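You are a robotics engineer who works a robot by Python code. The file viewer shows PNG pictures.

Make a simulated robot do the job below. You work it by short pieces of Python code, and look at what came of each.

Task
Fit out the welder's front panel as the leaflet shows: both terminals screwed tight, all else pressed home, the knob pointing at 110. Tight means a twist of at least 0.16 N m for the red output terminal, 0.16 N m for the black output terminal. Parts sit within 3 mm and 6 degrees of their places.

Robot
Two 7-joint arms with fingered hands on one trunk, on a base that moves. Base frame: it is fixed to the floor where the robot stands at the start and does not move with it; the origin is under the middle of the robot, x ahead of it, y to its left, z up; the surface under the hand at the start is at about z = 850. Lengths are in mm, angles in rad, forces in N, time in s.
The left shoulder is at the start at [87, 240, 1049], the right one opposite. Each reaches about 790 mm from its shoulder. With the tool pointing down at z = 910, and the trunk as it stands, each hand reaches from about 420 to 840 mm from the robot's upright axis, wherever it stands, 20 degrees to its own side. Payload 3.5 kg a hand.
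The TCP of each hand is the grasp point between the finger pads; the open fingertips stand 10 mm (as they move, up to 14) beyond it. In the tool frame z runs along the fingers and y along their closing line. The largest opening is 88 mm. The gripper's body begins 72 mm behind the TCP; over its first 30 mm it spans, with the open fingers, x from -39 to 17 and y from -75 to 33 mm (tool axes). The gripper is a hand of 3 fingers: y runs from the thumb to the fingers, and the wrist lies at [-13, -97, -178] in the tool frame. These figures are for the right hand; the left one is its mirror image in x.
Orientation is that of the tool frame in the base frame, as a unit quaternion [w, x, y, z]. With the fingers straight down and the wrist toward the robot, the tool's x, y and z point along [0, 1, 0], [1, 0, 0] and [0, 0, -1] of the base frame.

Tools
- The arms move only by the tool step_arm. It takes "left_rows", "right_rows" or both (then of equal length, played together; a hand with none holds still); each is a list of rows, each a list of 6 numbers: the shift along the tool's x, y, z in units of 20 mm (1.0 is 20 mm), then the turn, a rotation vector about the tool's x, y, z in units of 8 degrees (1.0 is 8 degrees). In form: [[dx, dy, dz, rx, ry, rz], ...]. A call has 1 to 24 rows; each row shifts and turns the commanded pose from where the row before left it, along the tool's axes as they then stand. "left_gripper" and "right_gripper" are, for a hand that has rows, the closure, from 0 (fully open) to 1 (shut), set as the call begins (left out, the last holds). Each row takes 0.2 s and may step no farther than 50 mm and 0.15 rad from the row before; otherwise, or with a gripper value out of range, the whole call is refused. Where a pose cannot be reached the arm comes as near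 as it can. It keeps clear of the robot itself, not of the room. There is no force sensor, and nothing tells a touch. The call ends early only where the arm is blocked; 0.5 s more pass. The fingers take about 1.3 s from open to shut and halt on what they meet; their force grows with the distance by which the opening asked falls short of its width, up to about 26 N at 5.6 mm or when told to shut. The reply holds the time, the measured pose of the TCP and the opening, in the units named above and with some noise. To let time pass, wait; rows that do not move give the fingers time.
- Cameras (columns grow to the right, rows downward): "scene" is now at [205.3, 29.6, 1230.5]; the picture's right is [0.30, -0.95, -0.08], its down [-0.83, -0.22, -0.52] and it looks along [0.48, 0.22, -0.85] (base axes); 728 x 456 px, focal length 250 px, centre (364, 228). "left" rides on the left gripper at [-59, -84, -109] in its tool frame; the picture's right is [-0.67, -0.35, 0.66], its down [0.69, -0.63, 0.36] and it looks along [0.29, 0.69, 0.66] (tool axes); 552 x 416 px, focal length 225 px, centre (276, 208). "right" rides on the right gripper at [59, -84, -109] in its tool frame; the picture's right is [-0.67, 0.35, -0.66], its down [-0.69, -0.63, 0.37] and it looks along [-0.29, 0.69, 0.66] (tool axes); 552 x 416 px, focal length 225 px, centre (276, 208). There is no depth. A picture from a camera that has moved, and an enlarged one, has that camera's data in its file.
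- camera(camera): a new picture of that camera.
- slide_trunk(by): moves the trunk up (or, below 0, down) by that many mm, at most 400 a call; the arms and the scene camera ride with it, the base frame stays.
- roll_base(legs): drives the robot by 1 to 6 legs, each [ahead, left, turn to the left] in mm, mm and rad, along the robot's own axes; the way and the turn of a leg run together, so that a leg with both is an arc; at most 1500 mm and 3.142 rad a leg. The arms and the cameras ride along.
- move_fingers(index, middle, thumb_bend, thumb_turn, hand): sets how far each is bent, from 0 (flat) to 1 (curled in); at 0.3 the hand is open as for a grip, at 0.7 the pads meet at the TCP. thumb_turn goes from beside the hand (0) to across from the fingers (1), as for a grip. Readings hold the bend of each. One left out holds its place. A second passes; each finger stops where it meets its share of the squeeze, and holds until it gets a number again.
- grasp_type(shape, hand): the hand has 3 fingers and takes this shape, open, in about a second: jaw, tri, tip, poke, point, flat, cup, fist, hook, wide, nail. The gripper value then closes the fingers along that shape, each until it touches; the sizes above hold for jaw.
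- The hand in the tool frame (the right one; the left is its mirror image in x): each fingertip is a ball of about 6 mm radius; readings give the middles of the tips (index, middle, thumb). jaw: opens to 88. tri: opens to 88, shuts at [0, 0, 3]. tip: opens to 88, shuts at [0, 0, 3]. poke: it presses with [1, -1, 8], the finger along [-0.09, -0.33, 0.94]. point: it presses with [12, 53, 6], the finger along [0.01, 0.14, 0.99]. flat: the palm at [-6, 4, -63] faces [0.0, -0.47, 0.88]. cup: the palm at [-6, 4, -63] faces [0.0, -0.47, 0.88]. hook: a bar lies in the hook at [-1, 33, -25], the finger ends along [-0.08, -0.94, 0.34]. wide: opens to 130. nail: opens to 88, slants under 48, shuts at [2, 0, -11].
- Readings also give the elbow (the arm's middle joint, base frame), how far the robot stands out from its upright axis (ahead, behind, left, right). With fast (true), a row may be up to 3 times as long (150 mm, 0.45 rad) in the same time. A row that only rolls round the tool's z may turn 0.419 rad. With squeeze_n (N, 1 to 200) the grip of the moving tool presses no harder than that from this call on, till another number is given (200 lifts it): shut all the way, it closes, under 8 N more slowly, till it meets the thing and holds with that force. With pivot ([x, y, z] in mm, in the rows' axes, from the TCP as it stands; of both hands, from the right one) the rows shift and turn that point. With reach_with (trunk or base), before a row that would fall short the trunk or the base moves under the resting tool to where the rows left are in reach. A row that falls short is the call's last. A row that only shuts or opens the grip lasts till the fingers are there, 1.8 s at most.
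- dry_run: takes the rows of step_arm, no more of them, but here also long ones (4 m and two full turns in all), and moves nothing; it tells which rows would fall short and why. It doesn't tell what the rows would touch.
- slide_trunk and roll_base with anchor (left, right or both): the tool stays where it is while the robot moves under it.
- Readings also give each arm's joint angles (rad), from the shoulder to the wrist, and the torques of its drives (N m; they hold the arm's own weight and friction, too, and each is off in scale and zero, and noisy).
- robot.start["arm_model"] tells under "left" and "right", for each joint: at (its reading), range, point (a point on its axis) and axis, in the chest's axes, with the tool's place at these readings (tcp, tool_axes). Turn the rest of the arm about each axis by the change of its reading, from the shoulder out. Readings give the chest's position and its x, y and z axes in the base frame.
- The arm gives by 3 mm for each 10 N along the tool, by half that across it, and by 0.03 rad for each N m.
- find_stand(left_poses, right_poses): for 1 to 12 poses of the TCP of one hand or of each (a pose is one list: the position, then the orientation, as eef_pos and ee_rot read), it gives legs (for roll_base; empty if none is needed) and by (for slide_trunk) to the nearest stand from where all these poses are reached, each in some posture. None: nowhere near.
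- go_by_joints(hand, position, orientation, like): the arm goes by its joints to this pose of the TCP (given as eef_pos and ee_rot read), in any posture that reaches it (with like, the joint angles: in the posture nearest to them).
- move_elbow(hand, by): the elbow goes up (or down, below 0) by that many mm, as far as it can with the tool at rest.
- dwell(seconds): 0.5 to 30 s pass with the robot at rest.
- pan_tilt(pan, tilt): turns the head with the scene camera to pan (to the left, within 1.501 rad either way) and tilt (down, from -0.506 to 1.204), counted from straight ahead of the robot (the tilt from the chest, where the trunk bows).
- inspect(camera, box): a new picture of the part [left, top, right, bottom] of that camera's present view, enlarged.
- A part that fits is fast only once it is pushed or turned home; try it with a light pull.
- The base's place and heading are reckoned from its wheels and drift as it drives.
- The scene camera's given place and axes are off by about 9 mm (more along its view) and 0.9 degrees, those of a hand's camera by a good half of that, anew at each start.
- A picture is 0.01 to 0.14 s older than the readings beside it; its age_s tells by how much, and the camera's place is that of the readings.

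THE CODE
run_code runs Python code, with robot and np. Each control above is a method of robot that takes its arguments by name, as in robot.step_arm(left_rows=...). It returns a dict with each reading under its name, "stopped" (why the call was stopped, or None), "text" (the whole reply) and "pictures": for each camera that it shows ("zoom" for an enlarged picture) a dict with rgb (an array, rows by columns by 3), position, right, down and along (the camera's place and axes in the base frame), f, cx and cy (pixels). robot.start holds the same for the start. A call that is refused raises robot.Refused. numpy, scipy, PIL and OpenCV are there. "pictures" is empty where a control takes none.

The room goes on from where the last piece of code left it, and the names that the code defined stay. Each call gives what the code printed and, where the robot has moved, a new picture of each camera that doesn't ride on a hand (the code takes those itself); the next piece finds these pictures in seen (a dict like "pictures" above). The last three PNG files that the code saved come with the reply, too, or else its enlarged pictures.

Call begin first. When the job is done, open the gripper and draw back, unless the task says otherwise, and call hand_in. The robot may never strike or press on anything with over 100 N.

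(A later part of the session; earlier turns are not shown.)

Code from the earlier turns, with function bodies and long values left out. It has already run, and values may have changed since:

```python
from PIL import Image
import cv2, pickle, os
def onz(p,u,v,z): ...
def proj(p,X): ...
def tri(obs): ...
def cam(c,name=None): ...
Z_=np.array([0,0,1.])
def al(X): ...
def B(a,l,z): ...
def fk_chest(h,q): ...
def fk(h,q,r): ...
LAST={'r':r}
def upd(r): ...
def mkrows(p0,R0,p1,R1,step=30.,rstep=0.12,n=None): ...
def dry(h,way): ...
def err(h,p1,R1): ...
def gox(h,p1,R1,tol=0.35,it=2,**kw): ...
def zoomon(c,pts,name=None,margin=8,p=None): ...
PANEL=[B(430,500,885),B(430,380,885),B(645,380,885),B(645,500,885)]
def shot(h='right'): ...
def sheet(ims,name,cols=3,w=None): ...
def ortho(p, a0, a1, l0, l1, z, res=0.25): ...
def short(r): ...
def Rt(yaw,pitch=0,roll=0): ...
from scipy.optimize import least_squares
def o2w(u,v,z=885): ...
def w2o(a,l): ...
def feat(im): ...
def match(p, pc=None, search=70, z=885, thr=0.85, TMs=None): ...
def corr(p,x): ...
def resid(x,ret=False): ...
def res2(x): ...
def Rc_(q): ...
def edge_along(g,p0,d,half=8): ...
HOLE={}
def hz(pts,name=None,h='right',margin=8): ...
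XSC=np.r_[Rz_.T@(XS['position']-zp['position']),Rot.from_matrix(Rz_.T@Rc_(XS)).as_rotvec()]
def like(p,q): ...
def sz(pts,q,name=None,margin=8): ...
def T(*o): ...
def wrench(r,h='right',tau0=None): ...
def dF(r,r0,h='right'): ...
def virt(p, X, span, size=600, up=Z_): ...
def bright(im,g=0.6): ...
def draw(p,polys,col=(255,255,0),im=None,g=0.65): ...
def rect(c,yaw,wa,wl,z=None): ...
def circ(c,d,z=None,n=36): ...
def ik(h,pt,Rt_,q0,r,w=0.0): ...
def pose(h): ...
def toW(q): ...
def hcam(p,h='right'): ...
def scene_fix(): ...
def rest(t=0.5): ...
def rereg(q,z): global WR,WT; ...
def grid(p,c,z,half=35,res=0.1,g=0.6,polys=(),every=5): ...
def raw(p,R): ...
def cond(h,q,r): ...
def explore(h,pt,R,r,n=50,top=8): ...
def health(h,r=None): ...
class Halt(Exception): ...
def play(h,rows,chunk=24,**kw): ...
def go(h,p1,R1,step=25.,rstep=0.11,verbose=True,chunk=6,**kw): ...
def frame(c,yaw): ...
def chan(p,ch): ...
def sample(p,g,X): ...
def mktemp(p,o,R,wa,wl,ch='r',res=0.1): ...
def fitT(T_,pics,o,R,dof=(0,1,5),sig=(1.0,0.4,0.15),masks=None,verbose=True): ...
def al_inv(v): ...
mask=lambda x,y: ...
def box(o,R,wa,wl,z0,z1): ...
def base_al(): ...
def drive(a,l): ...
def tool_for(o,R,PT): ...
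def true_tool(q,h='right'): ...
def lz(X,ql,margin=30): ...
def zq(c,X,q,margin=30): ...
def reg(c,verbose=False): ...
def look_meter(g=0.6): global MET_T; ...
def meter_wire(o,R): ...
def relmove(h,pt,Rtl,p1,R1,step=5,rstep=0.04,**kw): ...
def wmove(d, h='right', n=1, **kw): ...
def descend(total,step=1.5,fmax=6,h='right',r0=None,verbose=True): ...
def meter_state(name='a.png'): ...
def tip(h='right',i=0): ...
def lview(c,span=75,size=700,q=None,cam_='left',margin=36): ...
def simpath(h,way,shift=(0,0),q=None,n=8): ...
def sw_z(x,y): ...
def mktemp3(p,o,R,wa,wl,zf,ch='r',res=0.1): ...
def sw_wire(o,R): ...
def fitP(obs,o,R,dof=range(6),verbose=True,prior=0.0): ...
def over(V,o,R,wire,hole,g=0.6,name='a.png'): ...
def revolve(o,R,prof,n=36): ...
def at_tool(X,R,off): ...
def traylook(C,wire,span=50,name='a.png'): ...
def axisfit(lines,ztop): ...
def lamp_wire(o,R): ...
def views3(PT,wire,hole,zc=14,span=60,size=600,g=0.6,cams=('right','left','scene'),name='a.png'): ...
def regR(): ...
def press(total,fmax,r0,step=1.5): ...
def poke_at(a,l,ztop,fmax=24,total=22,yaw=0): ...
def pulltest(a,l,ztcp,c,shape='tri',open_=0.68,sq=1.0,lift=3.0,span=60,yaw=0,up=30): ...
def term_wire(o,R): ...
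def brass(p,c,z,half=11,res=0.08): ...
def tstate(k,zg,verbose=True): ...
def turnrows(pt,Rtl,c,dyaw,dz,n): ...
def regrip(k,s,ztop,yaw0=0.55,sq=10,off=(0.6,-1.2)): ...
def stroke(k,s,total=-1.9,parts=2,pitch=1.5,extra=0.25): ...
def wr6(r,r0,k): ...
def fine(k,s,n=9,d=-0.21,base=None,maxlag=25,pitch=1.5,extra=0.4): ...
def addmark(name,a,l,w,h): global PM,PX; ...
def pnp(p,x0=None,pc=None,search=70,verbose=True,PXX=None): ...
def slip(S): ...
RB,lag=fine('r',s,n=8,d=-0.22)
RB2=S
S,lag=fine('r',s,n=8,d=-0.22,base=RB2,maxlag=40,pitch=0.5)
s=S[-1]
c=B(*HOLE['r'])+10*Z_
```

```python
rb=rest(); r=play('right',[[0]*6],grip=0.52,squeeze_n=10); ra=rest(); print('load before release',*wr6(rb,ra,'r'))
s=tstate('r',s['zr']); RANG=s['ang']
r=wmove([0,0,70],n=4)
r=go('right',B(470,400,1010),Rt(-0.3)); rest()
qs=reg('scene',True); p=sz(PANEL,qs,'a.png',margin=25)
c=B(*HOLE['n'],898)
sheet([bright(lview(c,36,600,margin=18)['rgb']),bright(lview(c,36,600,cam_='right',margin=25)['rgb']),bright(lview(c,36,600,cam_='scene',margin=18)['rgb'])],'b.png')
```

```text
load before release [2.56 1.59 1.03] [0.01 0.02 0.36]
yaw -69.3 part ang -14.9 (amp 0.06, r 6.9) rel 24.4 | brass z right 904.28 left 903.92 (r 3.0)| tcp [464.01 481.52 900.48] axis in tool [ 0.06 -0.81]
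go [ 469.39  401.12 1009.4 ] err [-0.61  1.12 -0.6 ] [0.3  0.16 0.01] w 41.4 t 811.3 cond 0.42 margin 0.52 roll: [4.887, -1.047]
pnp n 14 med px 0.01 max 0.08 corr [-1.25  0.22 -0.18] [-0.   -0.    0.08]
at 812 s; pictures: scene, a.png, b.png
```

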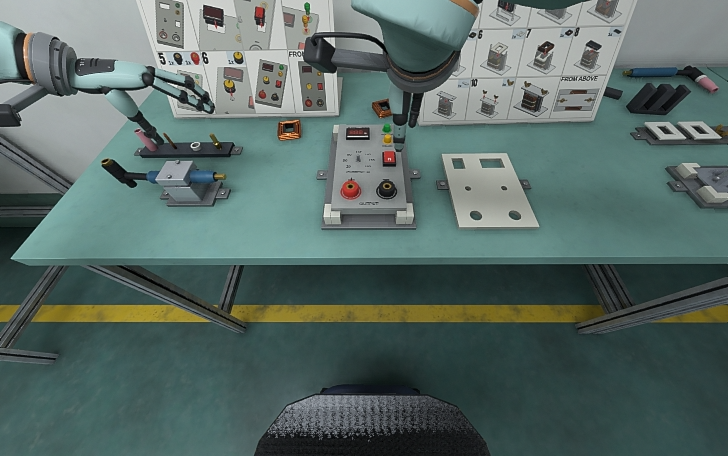

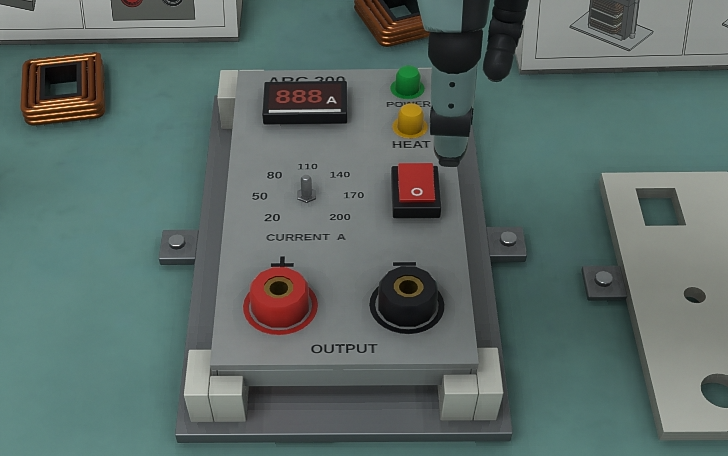

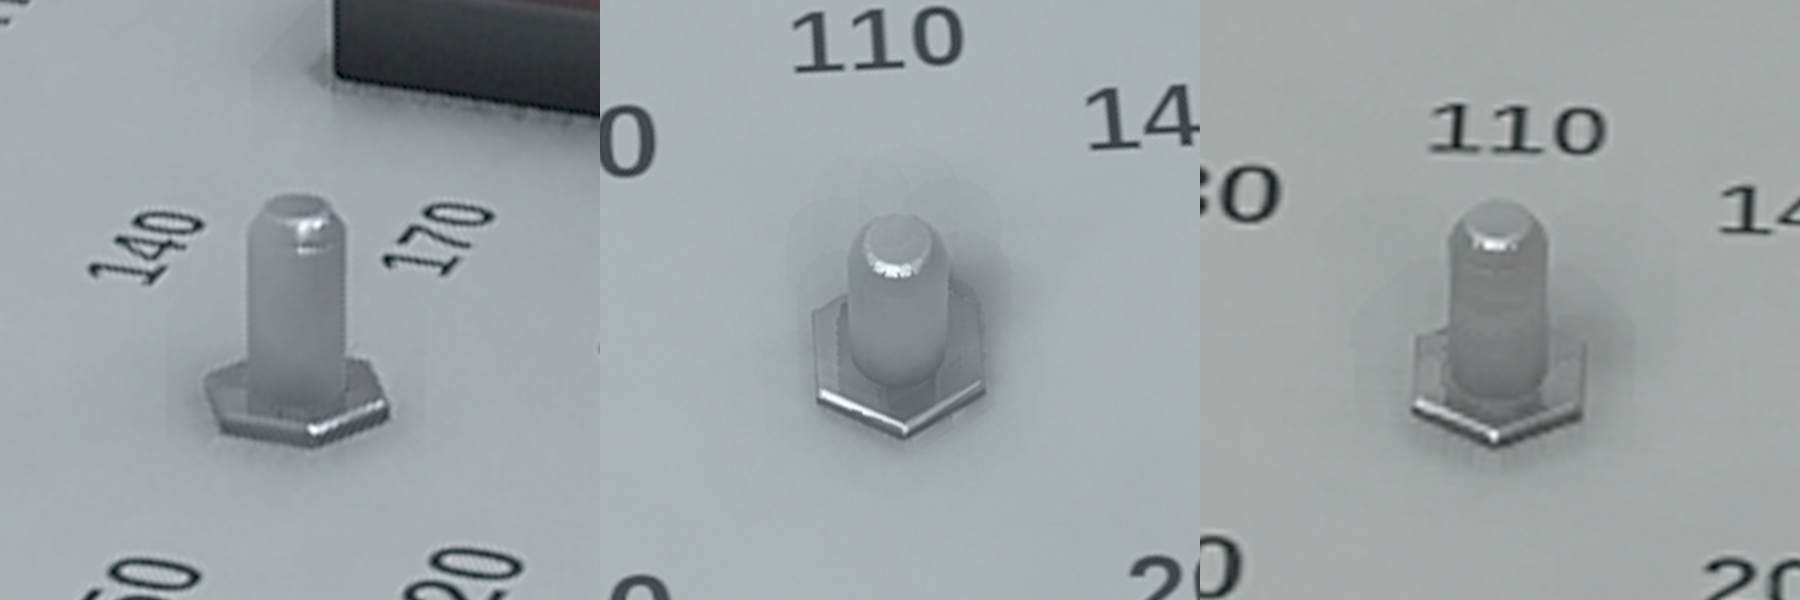

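```python
Xs,res=T((lview(c,36,600,margin=18),297,207),(lview(c,36,600,cam_='right',margin=25),298,239),(lview(c,36,600,cam_='scene',margin=18),299,218)); print('shaft top',Xs,res)
r=go('left',B(500,720,1060),Rt(-1.0,-0.2))
r=go('right',B(480,350,1070),Rt(-0.5))
print(LAST['r']['chest position'])
drive(-40,-260)
r=upd(robot.pan_tilt(pan=0,tilt=0.7))
```

```text
shaft top [543.92 470.69 904.21] [0.14 0.09 0.05]
go [ 500.21  720.27 1059.2 ] err [ 0.21  0.27 -0.8 ] [0.44 0.09 0.23] w 87.9 t 812.9 cond 0.31 margin 0.43 roll: [0.698, -2.793]
go [ 479.63  349.03 1069.8 ] err [-0.37 -0.97 -0.2 ] [ 0.08  0.41 -0.15] w 41.4 t 814.1 cond 0.41 margin 0.40 roll: [1.92, -1.047]
[-116.0, 433.0, 1056.8]
base [ -43.1  -258.51] -0.00020817867449068883
at 820 s; pictures: scene, 2590_zoom.png, 2592_zoom.png, 2594_zoom.png
```

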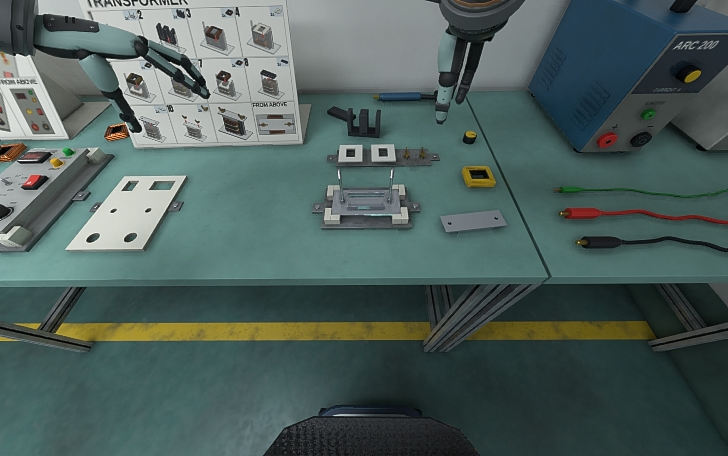

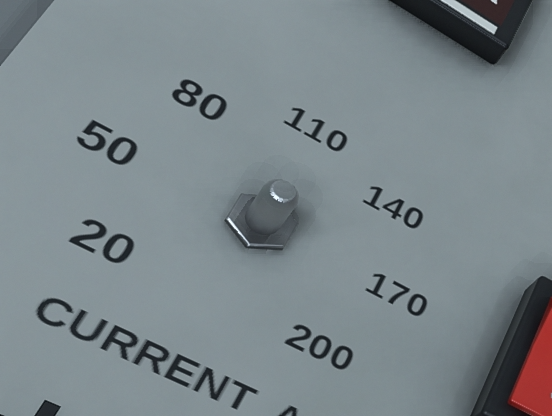

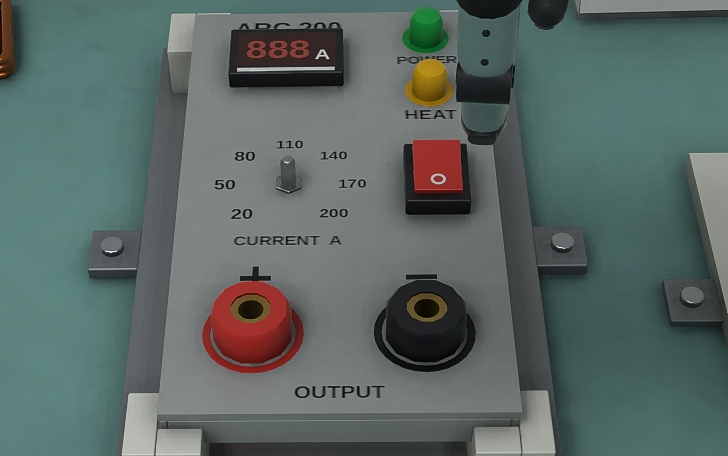

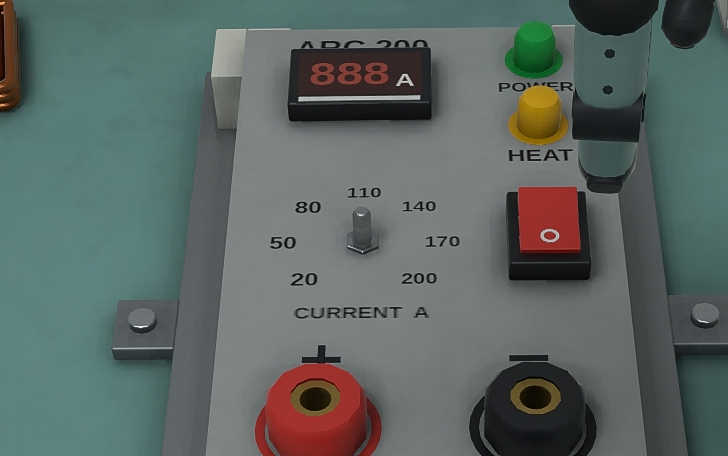

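```python
sc=toW(corr(cam('scene'),XSC)); X=onz(sc,470,134,868); print(al(X))
zk=sz([X],sc,'a.png',margin=20)
Image.fromarray(grid(zk,al(X),868,25,0.1)).save('b.png')
for n,(u,v,z_) in dict(boxcorner=(578,153,850),boxback=(530,95,850),coil=(479,173,865),torch=(400,96,860),ecore=(380,112,890)).items(): print(n,al(onz(sc,u,v,z_)))
NC=al(X)
for da in (0,50):
  for y in (-1.0,-1.6):
    print(da,y); simpath('right',[(B(NC[0],NC[1],960),Rt(y)),(B(NC[0],NC[1],865),Rt(y))],(da,0))
```

```text
[ 729.24 -506.18  868.  ]
boxcorner [ 677.62 -754.74  850.  ]
boxback [ 953.17 -744.25  850.  ]
coil [ 592.25 -494.35  865.  ]
torch [ 933.63 -350.05  860.  ]
ecore [ 793.14 -285.99  890.  ]
0 -1.0
   [ 1.98  0.41 -1.86  0.2  -2.07  1.61 -2.39] e 0.050 cond 0.00 elbow [ 379.09 -460.34 1102.71]
   [ 1.82  0.36 -1.7   0.2  -2.22  1.49 -2.25] e 0.034 cond 0.00 elbow [ 380.99 -460.42 1053.04]
0 -1.6
   [ 1.98  0.38 -1.87  0.2  -2.2   1.8  -1.94] e 0.294 cond 0.00 elbow [ 378.43 -452.27 1099.82]
   [ 1.82  0.34 -1.66  0.2  -2.37  1.69 -1.8 ] e 0.281 cond 0.00 elbow [ 380.16 -453.95 1051.77]
50 -1.0
   [ 2.13  0.72 -1.96  0.92 -2.09  1.66 -2.04] e 0.000 cond 0.22 elbow [ 411.74 -542.36 1167.5 ]
   [ 1.97  0.69 -1.94  0.96 -2.14  1.53 -1.85] e 0.000 cond 0.22 elbow [ 423.41 -546.5  1119.58]
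50 -1.6
   [ 2.01  0.36 -2.03  0.2  -2.16  2.08 -2.1 ] e 0.075 cond 0.00 elbow [ 427.44 -448.53 1103.82]
   [ 1.84  0.33 -1.73  0.2  -2.4   1.96 -1.95] e 0.059 cond 0.00 elbow [ 429.57 -449.11 1054.02]
at 820 s; pictures: a.png, b.png
```

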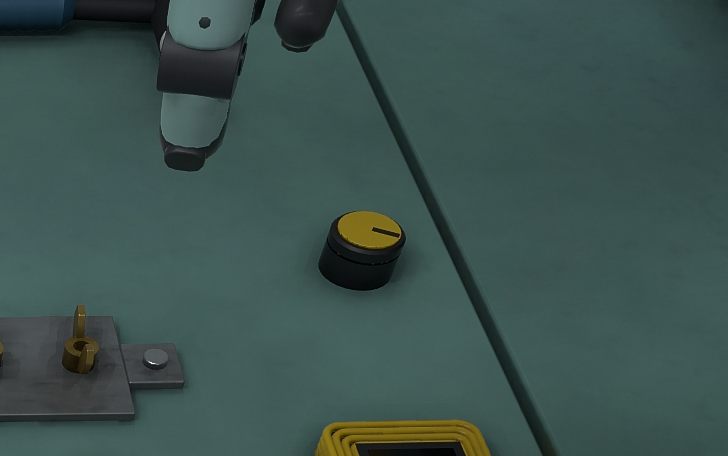

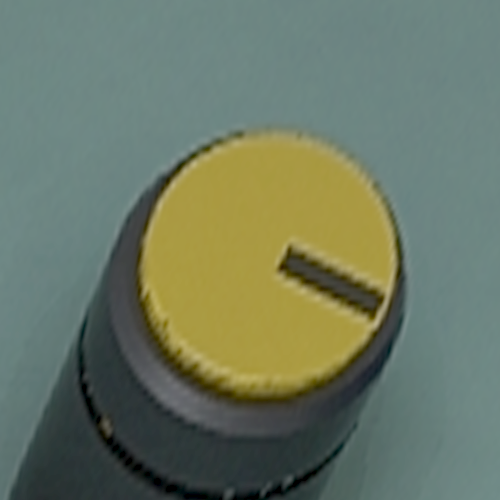

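```python
for n,(u,v,z_) in dict(leg=(427,351,0),leg2=(445,351,0),legL=(90,350,0),base0=(370,404,100),base1=(370,404,300),body=(370,417,300),body2=(370,417,600),body3=(370,417,800)).items(): print(n,al(onz(sc,u,v,z_)))
print(base_al())
for da,dl in ((70,0),(90,0),(70,-50),(70,50)):
    print(da,dl); simpath('right',[(B(NC[0],NC[1],960),Rt(-1.3)),(B(NC[0],NC[1],865),Rt(-1.3))],(da,dl))
P=[list(map(float,raw(B(NC[0],NC[1],z_),Rt(-1.3))[0]))+raw(B(NC[0],NC[1],z_),Rt(-1.3))[1] for z_ in (865,950)]
print(robot.find_stand(right_poses=P)['text'])
r=upd(robot.pan_tilt(pan=-0.3,tilt=1.0))
```

```text
leg [ 390.87 -519.51    0.  ]
leg2 [ 391.65 -599.81    0.  ]
legL [ 380.15 1014.82    0.  ]
base0 [ 192.4  -263.37  100.  ]
base1 [ 190.05 -262.34  300.  ]
body [ 158.32 -262.29  300.  ]
body2 [ 164.96 -260.77  600.  ]
body3 [ 169.39 -259.76  800.  ]
(array([ -43.1 , -258.51]), np.float64(-0.00020817867449068883))
70 0
   [ 2.15  0.66 -2.03  0.85 -2.09  1.88 -1.92] e 0.000 cond 0.20 elbow [ 434.49 -522.15 1167.91]
   [ 1.99  0.63 -1.99  0.89 -2.12  1.74 -1.72] e 0.000 cond 0.21 elbow [ 446.37 -527.68 1118.92]
90 0
   [ 2.19  0.73 -2.03  1.03 -2.1   1.88 -1.82] e 0.000 cond 0.25 elbow [ 445.81 -541.84 1183.55]
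   [ 2.02  0.7  -2.    1.07 -2.14  1.75 -1.63] e 0.000 cond 0.25 elbow [ 460.66 -546.25 1133.46]
70 -50
   [ 2.16  0.53 -2.03  0.75 -2.07  1.94 -1.93] e 0.000 cond 0.17 elbow [ 438.45 -533.61 1160.39]
   [ 2.    0.5  -1.99  0.79 -2.1   1.8  -1.73] e 0.000 cond 0.18 elbow [ 449.62 -539.48 1111.54]
70 50
   [ 2.14  0.76 -2.04  0.9  -2.1   1.82 -1.93] e 0.000 cond 0.21 elbow [ 428.4  -504.48 1170.01]
   [ 1.97  0.74 -2.    0.94 -2.13  1.68 -1.74] e 0.000 cond 0.22 elbow [ 440.2  -510.03 1121.7 ]
legs: [[150.0, 0.0, 0.0]]
by: -100.0
at 821 s; pictures: scene
```

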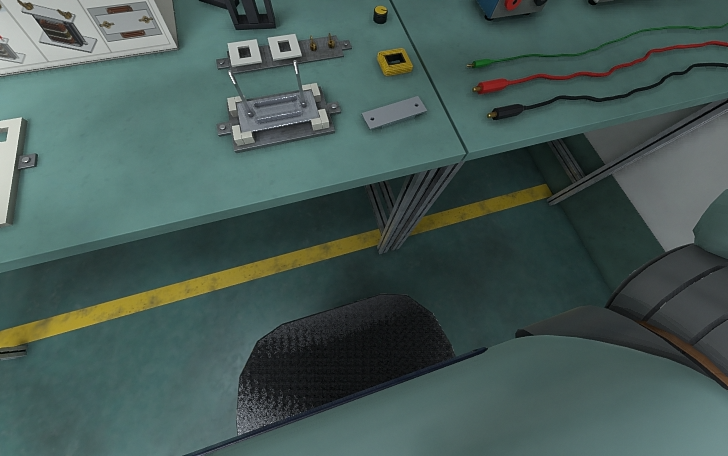

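```python
upd(robot.pan_tilt(pan=-0.2,tilt=0.7))
drive(47,-255)
print(al(pose('right')[0]),al(pose('left')[0]))
print(dry('right',[(B(660,-480,1000),Rt(-1.0)),(B(728,-508,950),Rt(-1.3)),(B(728,-508,865),Rt(-1.3))]))
r=go('right',B(690,-530,970),Rt(-1.1)); rest()
k1=hz([B(728,-508,870)],'a.png',margin=45)
r=go('right',B(728,-508,925),Rt(-1.3),step=12); rest()
k2=hz([B(728,-508,870)],'b.png',margin=45)
sc=toW(corr(cam('scene'),XSC)); k3=sz([B(728,-508,870)],sc,'c.png',margin=20)
```

```text
base [  50.46 -257.47] 0.005791821325509261 
[ 581.59 -353.39 1069.8 ] [ 600.47   18.44 1058.7 ]
every row is in reach
right fingertips at the last pose, as now bent (base frame): [[864.0, -307.0, 861.0], [851.0, -315.0, 862.0], [829.0, -265.0, 863.0]]
go [ 688.06 -531.32  968.3 ] err [-1.94 -1.32 -1.7 ] [ 0.13 -0.1   0.06] w 41.4 t 828.3 cond 0.36 margin 0.54 roll: [1.222, -1.396]
go [ 728.63 -506.37  926.7 ] err [0.63 1.63 1.7 ] [-0.11  0.   -0.18] w 41.4 t 830.5 cond 0.27 margin 0.54 roll: [0.524, -1.571]
at 831 s; pictures: scene, a.png, b.png, c.png
```

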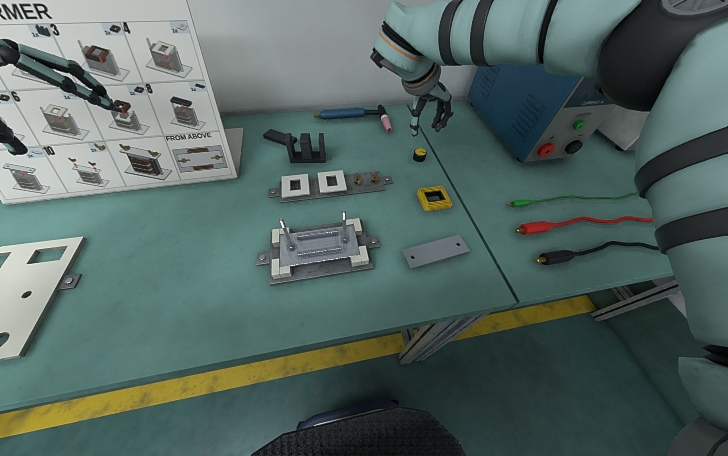

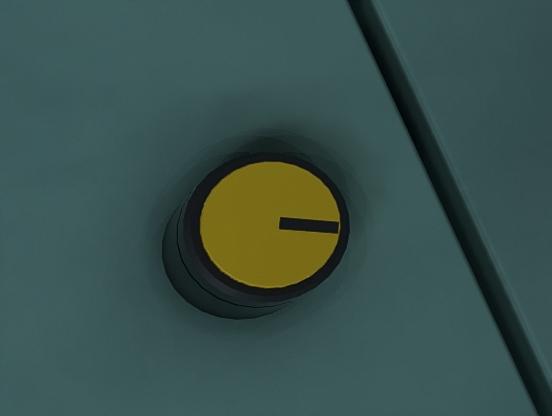

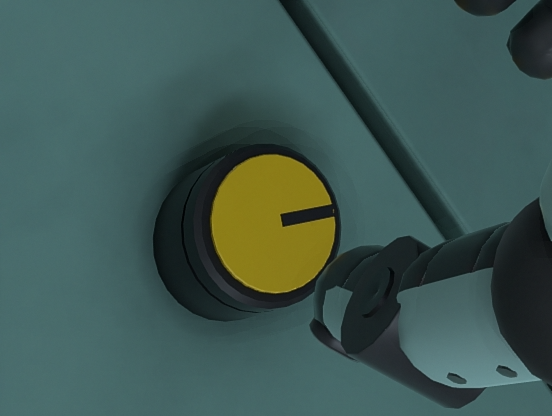

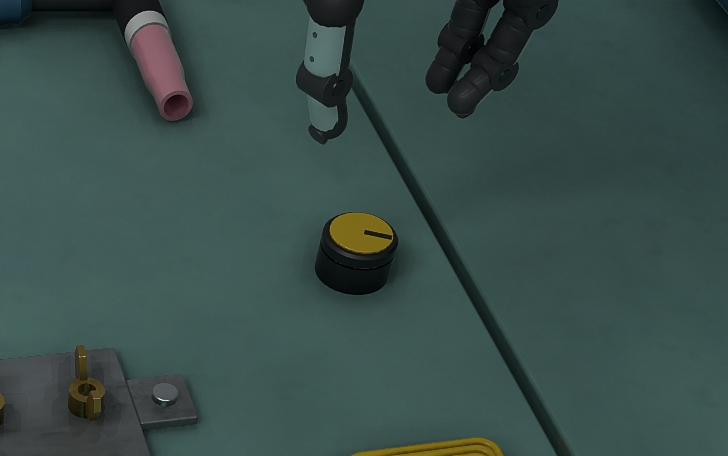

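```python
for n,a,b,c_ in [('inner',(279.5,223.5),(281.5,220.5),(365,232)),('outer',(338.5,228),(333,210.5),(392,237.5)),('centre',(271,225),(273,224),(361,232))]:
    print(n,*T((k1,*a),(k2,*b),(k3,*c_)))
X,_=T((k1,271,225),(k2,273,224),(k3,361,232))
def cap(p,c,z,half=18,res=0.08):
    im=ortho(p,c[0]-half,c[0]+half,c[1]-half,c[1]+half,z,res); hsv=cv2.cvtColor(cv2.GaussianBlur(im,(0,0),1.0),cv2.COLOR_RGB2HSV)
    m=((hsv[...,0]>16)&(hsv[...,0]<38)&(hsv[...,1]>100)&(hsv[...,2]>60)).astype('uint8')
    n,lab,st,_=cv2.connectedComponentsWithStats(m); m=(lab==1+st[1:,4].argmax()).astype('uint8')
    C=cv2.findContours(m,cv2.RETR_EXTERNAL,cv2.CHAIN_APPROX_NONE)[0][0][:,0].astype(float); H=cv2.convexHull(C.astype('float32'))[:,0]
    hm=np.zeros_like(m); cv2.fillPoly(hm,[H.round().astype('int32')],1)
    E=cv2.findContours(hm,cv2.RETR_EXTERNAL,cv2.CHAIN_APPROX_NONE)[0][0][:,0].astype(float)
    so=least_squares(lambda x:np.hypot(E[:,0]-x[0],E[:,1]-x[1])-x[2],[*E.mean(0),12/res],loss='cauchy',f_scale=1.5); u,v,rad=so.x
    yy,xx=np.mgrid[:m.shape[0],:m.shape[1]]; rr=np.hypot(xx-u,yy-v)
    dk=((m==0)&(hm==1)&(rr<rad*0.9)).astype('uint8'); n,lab,st,_=cv2.connectedComponentsWithStats(dk); dk=lab==1+st[1:,4].argmax()
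    du,dv=xx[dk].mean()-u,yy[dk].mean()-v; ang=np.degrees(np.arctan2(-du,-dv))
    return dict(c=np.array([c[0]+half-v*res,c[1]+half-u*res,z]),ang=ang,r=rad*res,im=im)
for p in (k1,k2,k3):
    b=cap(p,X,X[2]); print(b['c'],b['ang'],b['r'])
sheet([bright(virt(k3,B(*X)-10*Z_,50,600)['rgb'],0.5),bright(virt(k2,B(*X)-10*Z_,50,600)['rgb'],0.5)],'a.png')
```

```text
inner [ 725.02 -507.5   869.93] [0.54 0.43 0.18]
outer [ 720.07 -517.15  870.17] [0.54 0.45 0.17]
centre [ 725.44 -506.    869.69] [0.62 0.5  0.25]
[ 724.94 -506.35  869.69] -115.12272851859525 12.493193923055593
[ 725.88 -506.52  869.69] -115.80133864295246 12.50911068473049
[ 725.35 -506.17  869.69] -108.92893090466026 12.842068270359357
at 831 s; pictures: a.png
```

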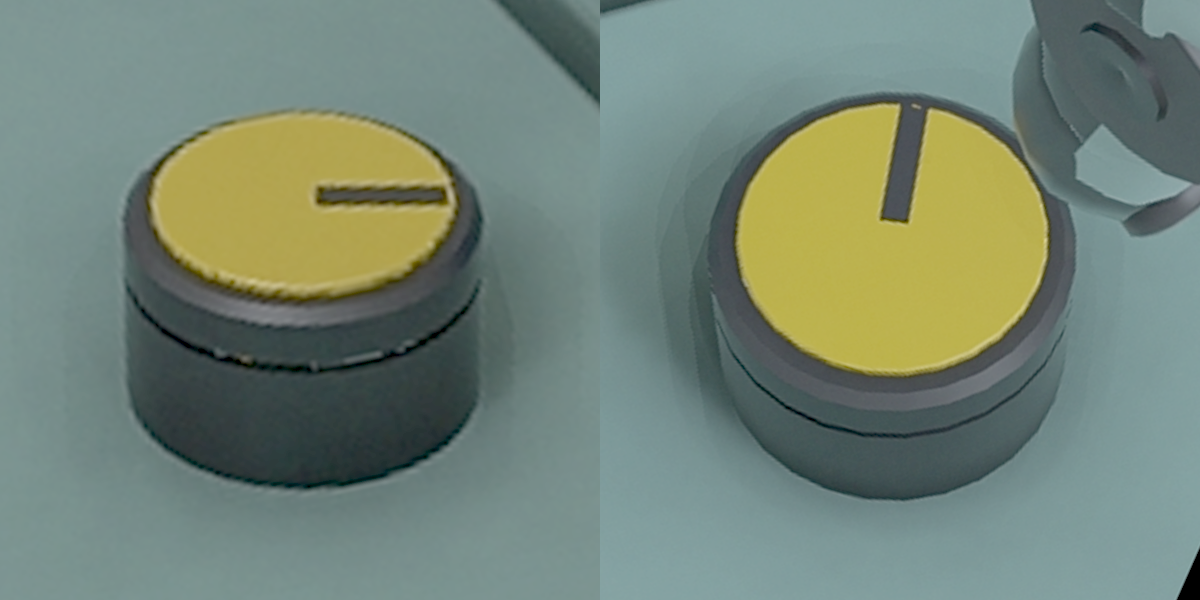

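```python
NC=np.array([725.6,-506.4,870]); Rk=Rt(-1.35)
r=play('right',[[0]*6],grip=0.4)
r=gox('right',at_tool(B(NC[0],NC[1],885),Rk,[0.3,-1,0]),Rk,step=8); rest()
k4=hz([B(*NC)],margin=45); b=cap(k4,NC,869.9); print(b['c'],b['ang'],b['r'])
pt,Rtl=true_tool(k4); p1=at_tool(B(b['c'][0],b['c'][1],865),Rk,[0.3,-1,0]); print('move',al(p1-pt))
assert np.linalg.norm(al(p1-pt)[:2])<4
r=relmove('right',pt,Rtl,p1,Rk)
r=play('right',[[0]*6],grip=1.0,squeeze_n=12); r=rest(); print(r['right_width'],r['right_fingertips'],al(pose('right')[0]))
k5=hz([B(*NC)],margin=45); b=cap(k5,NC,869.9); print(b['c'],b['ang'],b['r'])
pt,Rtl=true_tool(k5); o,R=frame(b['c'],np.radians(b['ang'])); N_T=(Rtl.T@(o-pt),Rtl.T@R); print(N_T)
r=wmove([0,0,16],n=4); r=wmove([0,0,100],n=5); r=rest(); print(r['right_width'],r['right_fingertips'],al(pose('right')[0]))
k6=hz([pose('right')[0]+4*Z_],margin=45)
sheet([bright(k5['rgb']),bright(k6['rgb'])],'a.png')
```

```text
go [ 726.34 -508.22  885.5 ] err [ 0.82 -0.77  0.5 ] [ 0.34 -0.12  0.07] w 52.7 t 834.3
[ 724.89 -506.46  869.9 ] -115.86825954325543 12.539073557981913
move [ -1.16   1.44 -20.16]
22.9 [[8.2, 17.4, 4.6], [-7.6, 16.7, 2.5], [0.2, -18.7, 2.2]] [ 724.69 -507.43  865.5 ]
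[ 725.74 -507.    869.9 ] -115.341655396113 12.349099193865225
(array([ 0.56, -0.66, -4.41]), array([[-0.62,  0.79,  0.  ],
       [ 0.79,  0.62, -0.  ],
       [-0.  , -0.  , -1.  ]]))
22.9 [[8.0, 15.9, 3.9], [-7.3, 15.6, 2.6], [-1.3, -18.8, 1.9]] [ 724.51 -508.42  982.5 ]
at 841 s; pictures: scene, a.png
```

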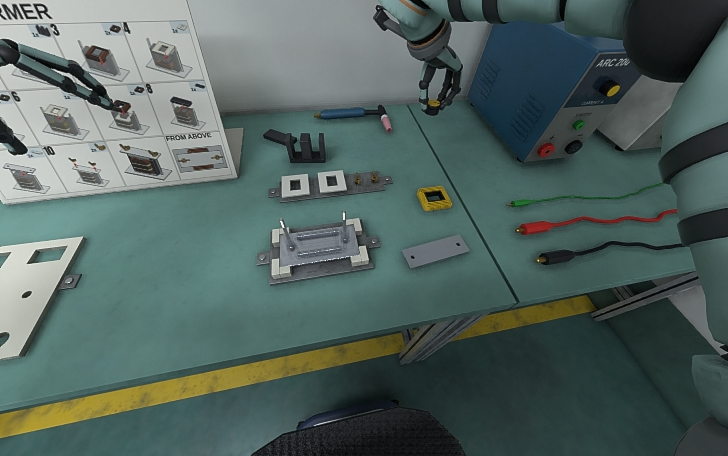

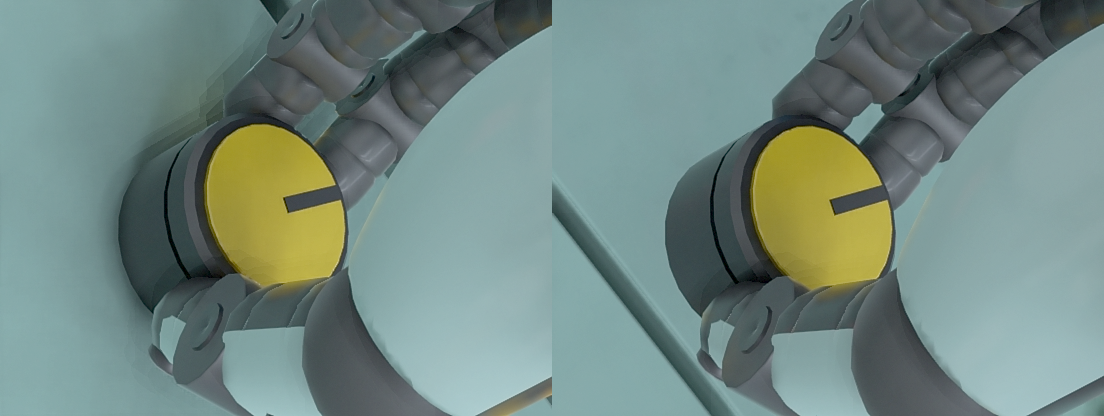

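```python
r=go('right',B(680,-450,1045),Rt(-1.0))
r=go('right',B(590,-300,1050),Rt(-0.3))
drive(-42,-255)
drive(-42,415)
upd(robot.pan_tilt(pan=0,tilt=0.75)); rest()
q,z=scene_fix()
print(al(pose('right')[0]),al(pose('left')[0]),LAST['r']['right_width'])
```

```text
go [ 680.33 -450.31 1044.1 ] err [ 0.33 -0.31 -0.9 ] [0.08 0.24 0.19] w 22.9 t 843.3 cond 0.33 margin 0.51 roll: [1.047, -1.222]
go [ 589.41 -300.3  1050.6 ] err [-0.59 -0.3   0.6 ] [ 0.1   0.05 -0.31] w 22.8 t 846.6 cond 0.40 margin 0.48 roll: [1.745, -1.047]
base [ -44.69 -253.9 ] 0.008791821325509264 
base [-33.78 422.44] 0.014791821325509269 
pnp n 14 med px 0.02 max 0.04 corr [ 3.2  -0.02 -0.  ] [0.03 0.42 0.76]
[ 502.99  384.39 1051.8 ] [ 509.35  701.97 1057.4 ] 22.8
at 856 s; pictures: scene, 2652_zoom.png
```

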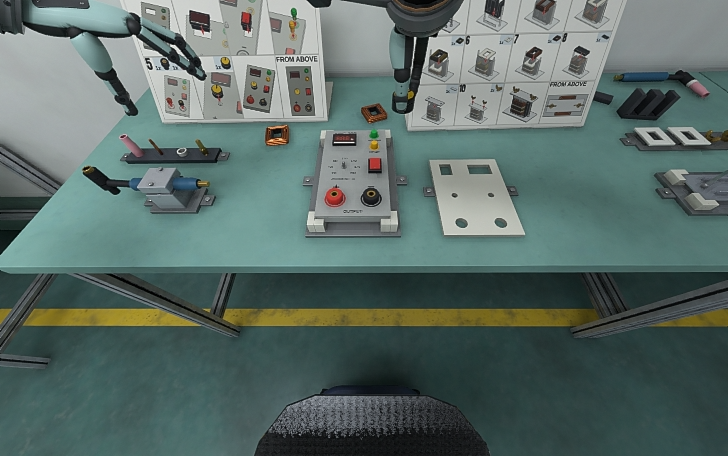

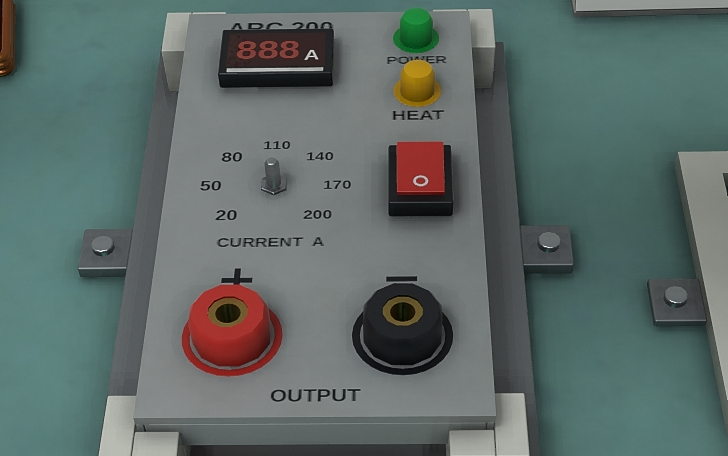

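```python
rereg(q,z); print(base_al())
SHAFT=np.array([543.85,470.65,904.2])
r=go('left',B(555,690,970),Rt(-1.15,-0.35))
oT,RT=frame([*SHAFT[:2],904.2+20+45],0.005)
p1,R1=tool_for(oT,RT,N_T); print(dry('right',[(p1,R1),(p1-55*Z_,R1)]))
r=go('right',p1,R1)
oT,RT=frame([*SHAFT[:2],904.2+20+7],0.005)
r=go('right',*tool_for(oT,RT,N_T),step=8); rest()
def knob_wire(o,R): return revolve(o,R,[(0,25),(-2.5,29.7),(-7.7,29.7),(-19.8,29.7)])+[[o,o-24*R[:,2]],[o,o+12.5*R[:,0]]]
NH=[circ(SHAFT,3.8),circ(SHAFT,6,z=902.6),[B(*SHAFT)+5*Z_,B(*SHAFT[:2],891)]]
V,o,R,pt,Rtl=views3(N_T,knob_wire,NH,zc=18,span=65)
```

```text
rereg yaw -0.8676505933261484 shift at panel [ 0.41 -8.66  0.  ]
(array([-33.7 , 422.56]), np.float64(-0.00035153828491435446))
go [555.   689.11 970.2 ] err [-0.   -0.89  0.2 ] [ 0.14 -0.31  0.34] w 87.9 t 857.2 cond 0.32 margin 0.44 roll: [0.698, -2.443]
every row is in reach
right fingertips at the last pose, as now bent (base frame): [[400.0, 628.0, 906.0], [412.0, 620.0, 907.0], [386.0, 594.0, 908.0]]
go [546.1  468.72 964.3 ] err [ 1.4  -1.9  -0.49] [ 0.12 -0.11 -0.18] w 22.8 t 860.0 cond 0.29 margin 0.33 roll: [1.571, -0.175]
go [544.41 471.42 927.1 ] err [-0.29  0.8   0.31] [ 0.02 -0.05 -0.07] w 22.8 t 861.4 cond 0.28 margin 0.40 roll: [1.571, -0.175]
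pnp n 13 med px 0.03 max 0.23 corr [-0.68 -0.21 -0.67] [-0.07 -0.1   0.14]
pnp n 11 med px 0.01 max 0.06 corr [-0.09 -0.07 -0.02] [ 0.01 -0.04  0.03]
part at [542.06 471.79 930.97] rot [-0.06  0.16  0.38]
at 862 s; pictures: scene, a.png
```

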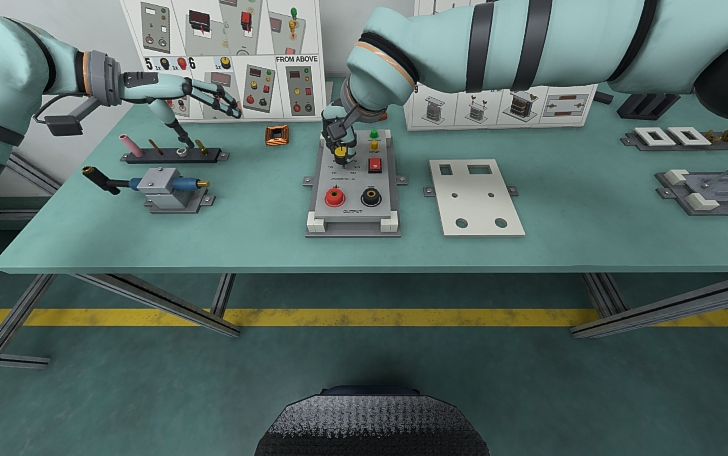

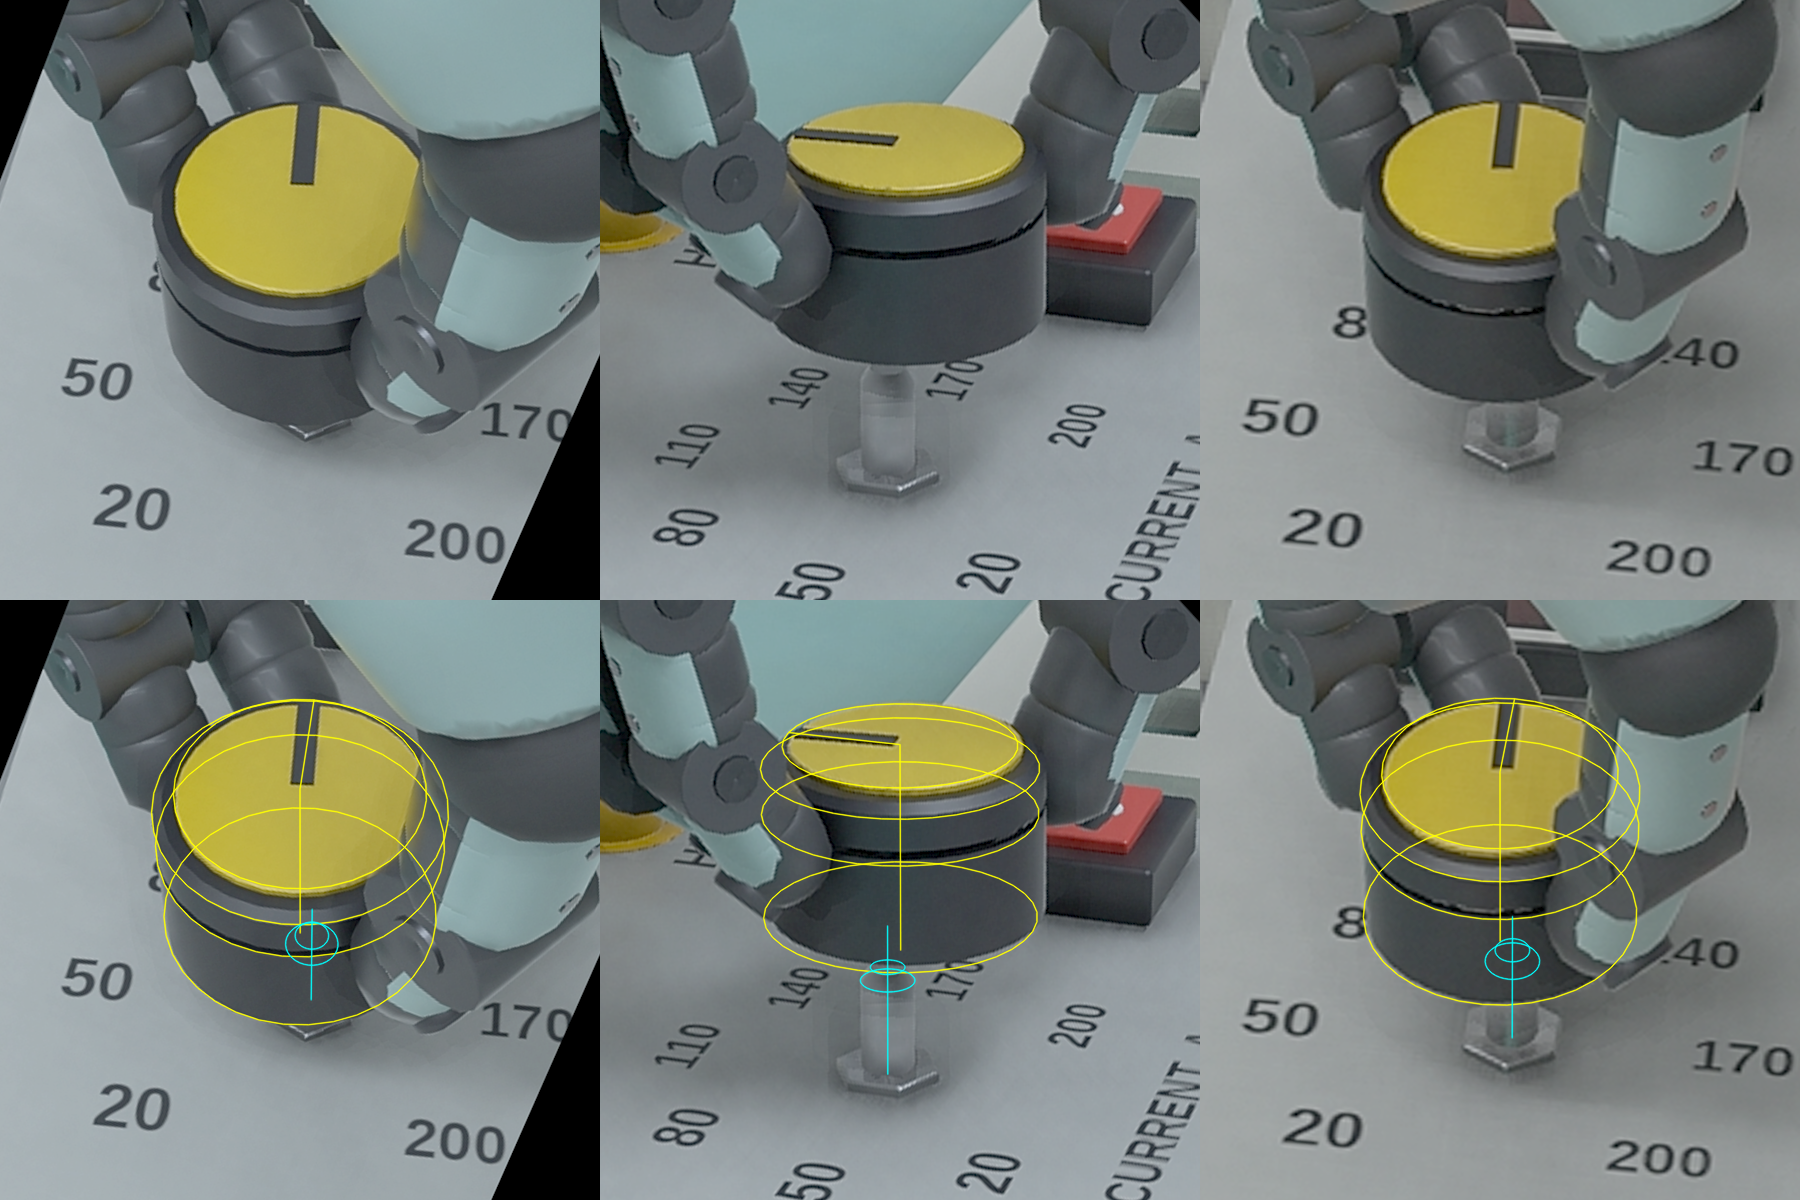

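```python
def knob_meas(V,o):
    c=al(o); bs={k:cap(w,c,c[2]) for k,w in V.items()}
    X,res=tri([(V[k],*proj(V[k],B(*b['c']))) for k,b in bs.items()]); c=al(X)
    bs={k:cap(w,c,c[2]) for k,w in V.items()}
    print('cap',c,res,{k:(round(b['ang'],1),round(b['r'],2)) for k,b in bs.items()})
    return c,bs
c,bs=knob_meas(V,o)
o,R=frame(c,np.radians(bs['right']['ang'])); N_T=(Rtl.T@(o-pt),Rtl.T@R)
oT,RT=frame([*SHAFT[:2],904.2+19.5+1.5],0.005)
r=relmove('right',pt,Rtl,*tool_for(oT,RT,N_T)); r=rest(); print(r['right_width'],r['right_fingertips'])
V,o,R,pt,Rtl=views3(N_T,knob_wire,NH,zc=18,span=65)
c,bs=knob_meas(V,o)
```

```text
cap [541.28 471.41 930.78] [0.12 0.07 0.09] {'right': (np.float64(4.2), np.float64(12.6)), 'left': (np.float64(-5.3), np.float64(12.84)), 'scene': (np.float64(5.3), np.float64(12.8))}
22.8 [[8.0, 15.9, 3.9], [-7.3, 15.6, 2.6], [0.1, -20.0, 2.2]]
pnp n 13 med px 0.03 max 0.24 corr [-0.66 -0.26 -0.76] [-0.09 -0.1   0.14]
pnp n 11 med px 0.01 max 0.07 corr [-0.11 -0.09 -0.1 ] [ 0.   -0.03  0.02]
part at [543.62 470.56 925.6 ] rot [-0.06  0.05  0.5 ]
cap [543.54 470.58 925.65] [0.14 0.15 0.09] {'right': (np.float64(0.5), np.float64(12.58)), 'left': (np.float64(-7.7), np.float64(13.02)), 'scene': (np.float64(1.6), np.float64(12.74))}
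at 863 s; pictures: scene, a.png
```

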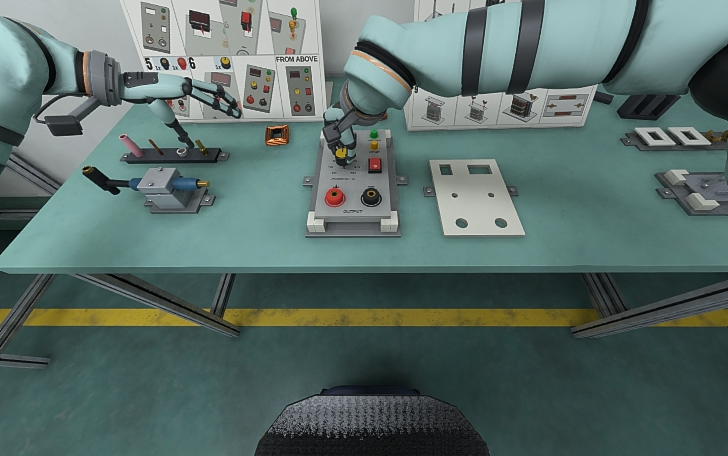

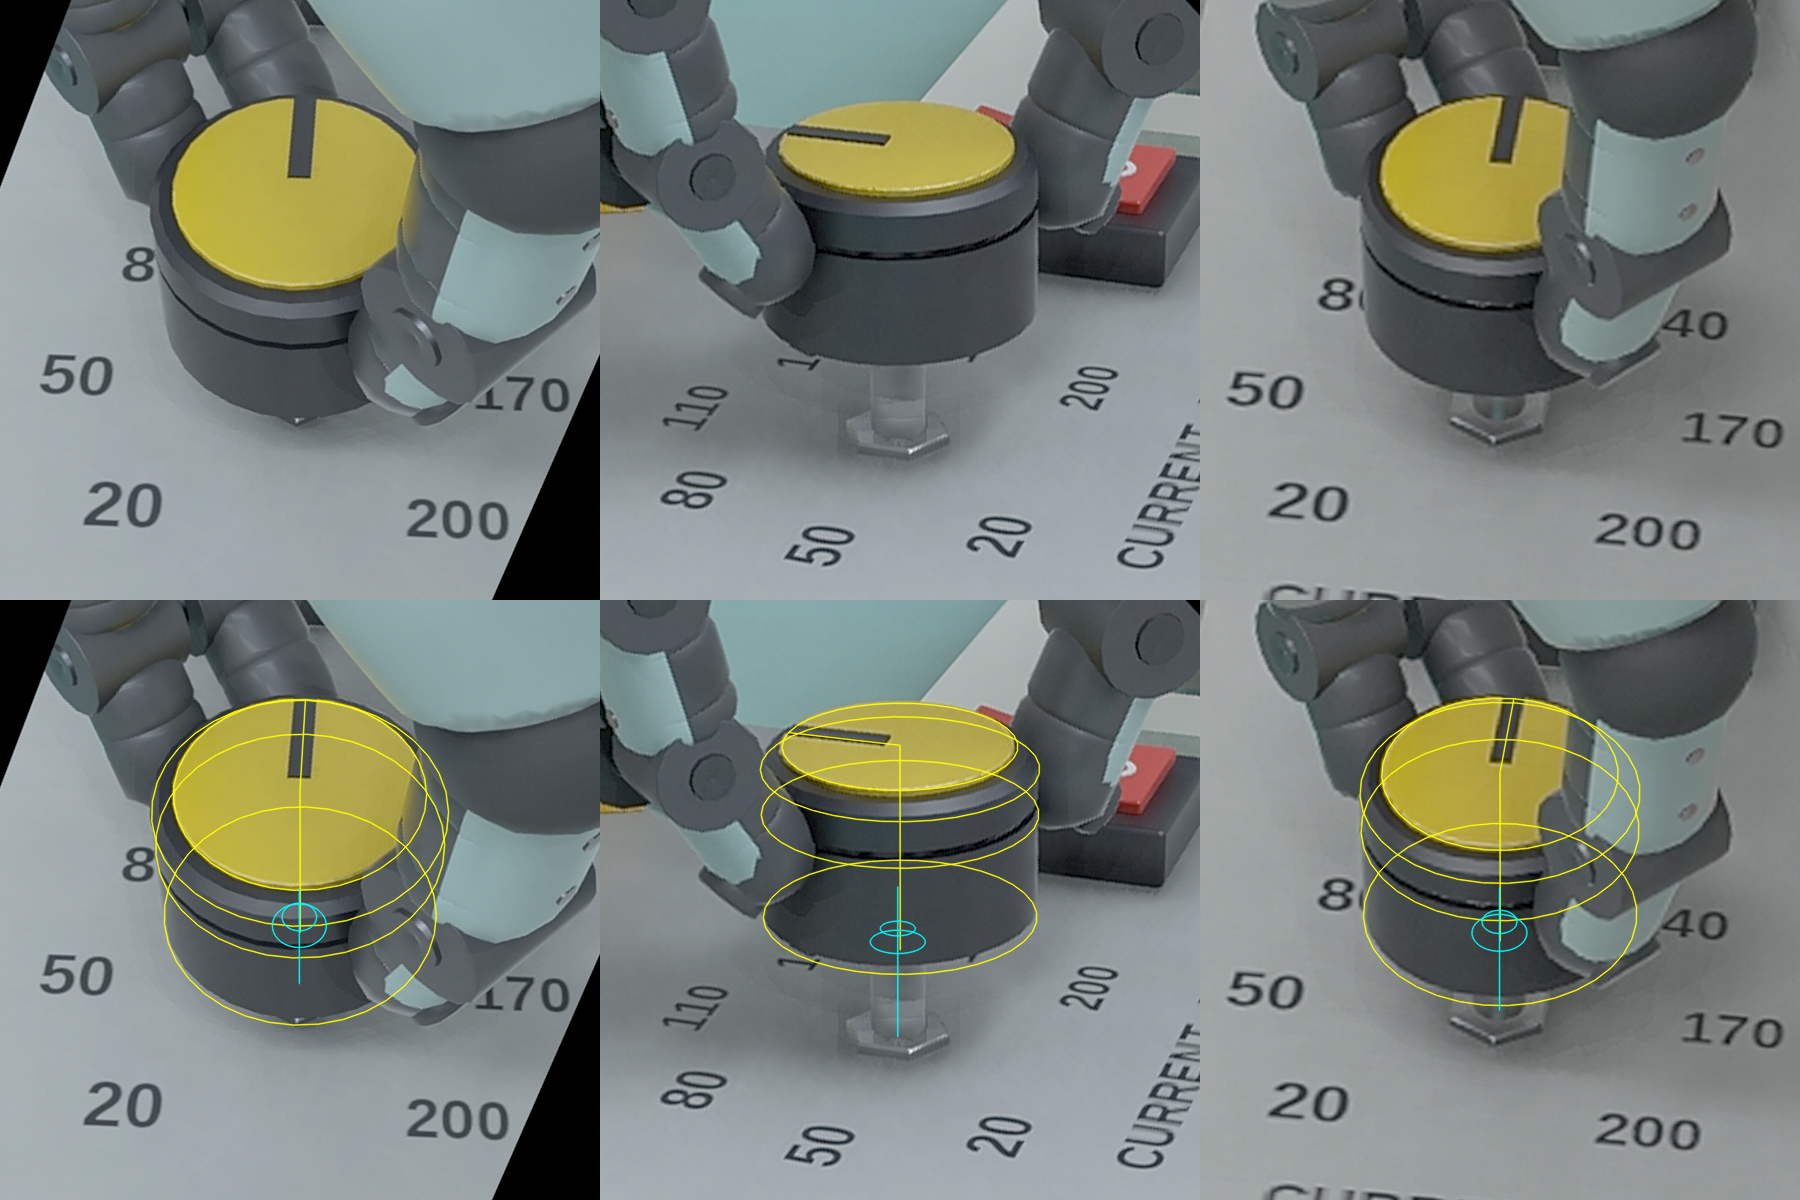

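```python
r=wmove([0.25,0,-0.6])
r,r0=descend(16.5,r0=r,fmax=4)
rest(); V,o,R,pt,Rtl=views3(N_T,knob_wire,NH,zc=12,span=65)
c,bs=knob_meas(V,o)
```

```text
d 1.5 moved 1.1 [547.01 471.05 920.  ] F [-0.07  0.28 -0.38] w 22.5
d 3.0 moved 3.2 [548.05 471.37 917.9 ] F [ 0.27  0.38 -0.33] w 22.5
d 4.5 moved 5.4 [548.02 471.27 915.7 ] F [-0.56 -0.4   0.42] w 22.5
d 6.0 moved 5.7 [547.78 470.82 915.4 ] F [-0.5  -0.2   0.22] w 22.5
d 7.5 moved 6.5 [547.68 471.17 914.6 ] F [-0.14  0.44 -0.38] w 22.5
d 9.0 moved 9.0 [547.41 470.62 912.1 ] F [-0.04 -0.12  0.19] w 22.5
d 10.5 moved 9.5 [547.53 470.69 911.6 ] F [-0.86 -0.5   0.44] w 22.5
d 12.0 moved 12.1 [546.59 471.39 909.  ] F [-0.69 -0.12  0.22] w 22.4
d 13.5 moved 12.6 [546.59 471.39 908.5 ] F [-1.21 -0.57  0.57] w 22.4
d 15.0 moved 14.9 [546.32 470.84 906.2 ] F [-0.18  0.08  1.6 ] w 22.4
d 16.5 moved 15.2 [546.32 470.84 905.9 ] F [-0.09  0.06  3.11] w 22.4
pnp n 10 med px 0.04 max 0.29 corr [-0.46  0.06 -0.59] [-0.01 -0.13  0.14]
pnp n 9 med px 0.01 max 0.08 corr [ 0.01 -0.07 -0.28] [-0.01 -0.05  0.03]
part at [543.84 471.22 910.66] rot [-0.01  0.15  0.5 ]
cap [543.55 470.65 911.36] [0.09 0.03 0.07] {'right': (np.float64(0.7), np.float64(12.65)), 'left': (np.float64(-6.3), np.float64(12.82)), 'scene': (np.float64(2.0), np.float64(12.81))}
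at 869 s; pictures: scene, a.png
```

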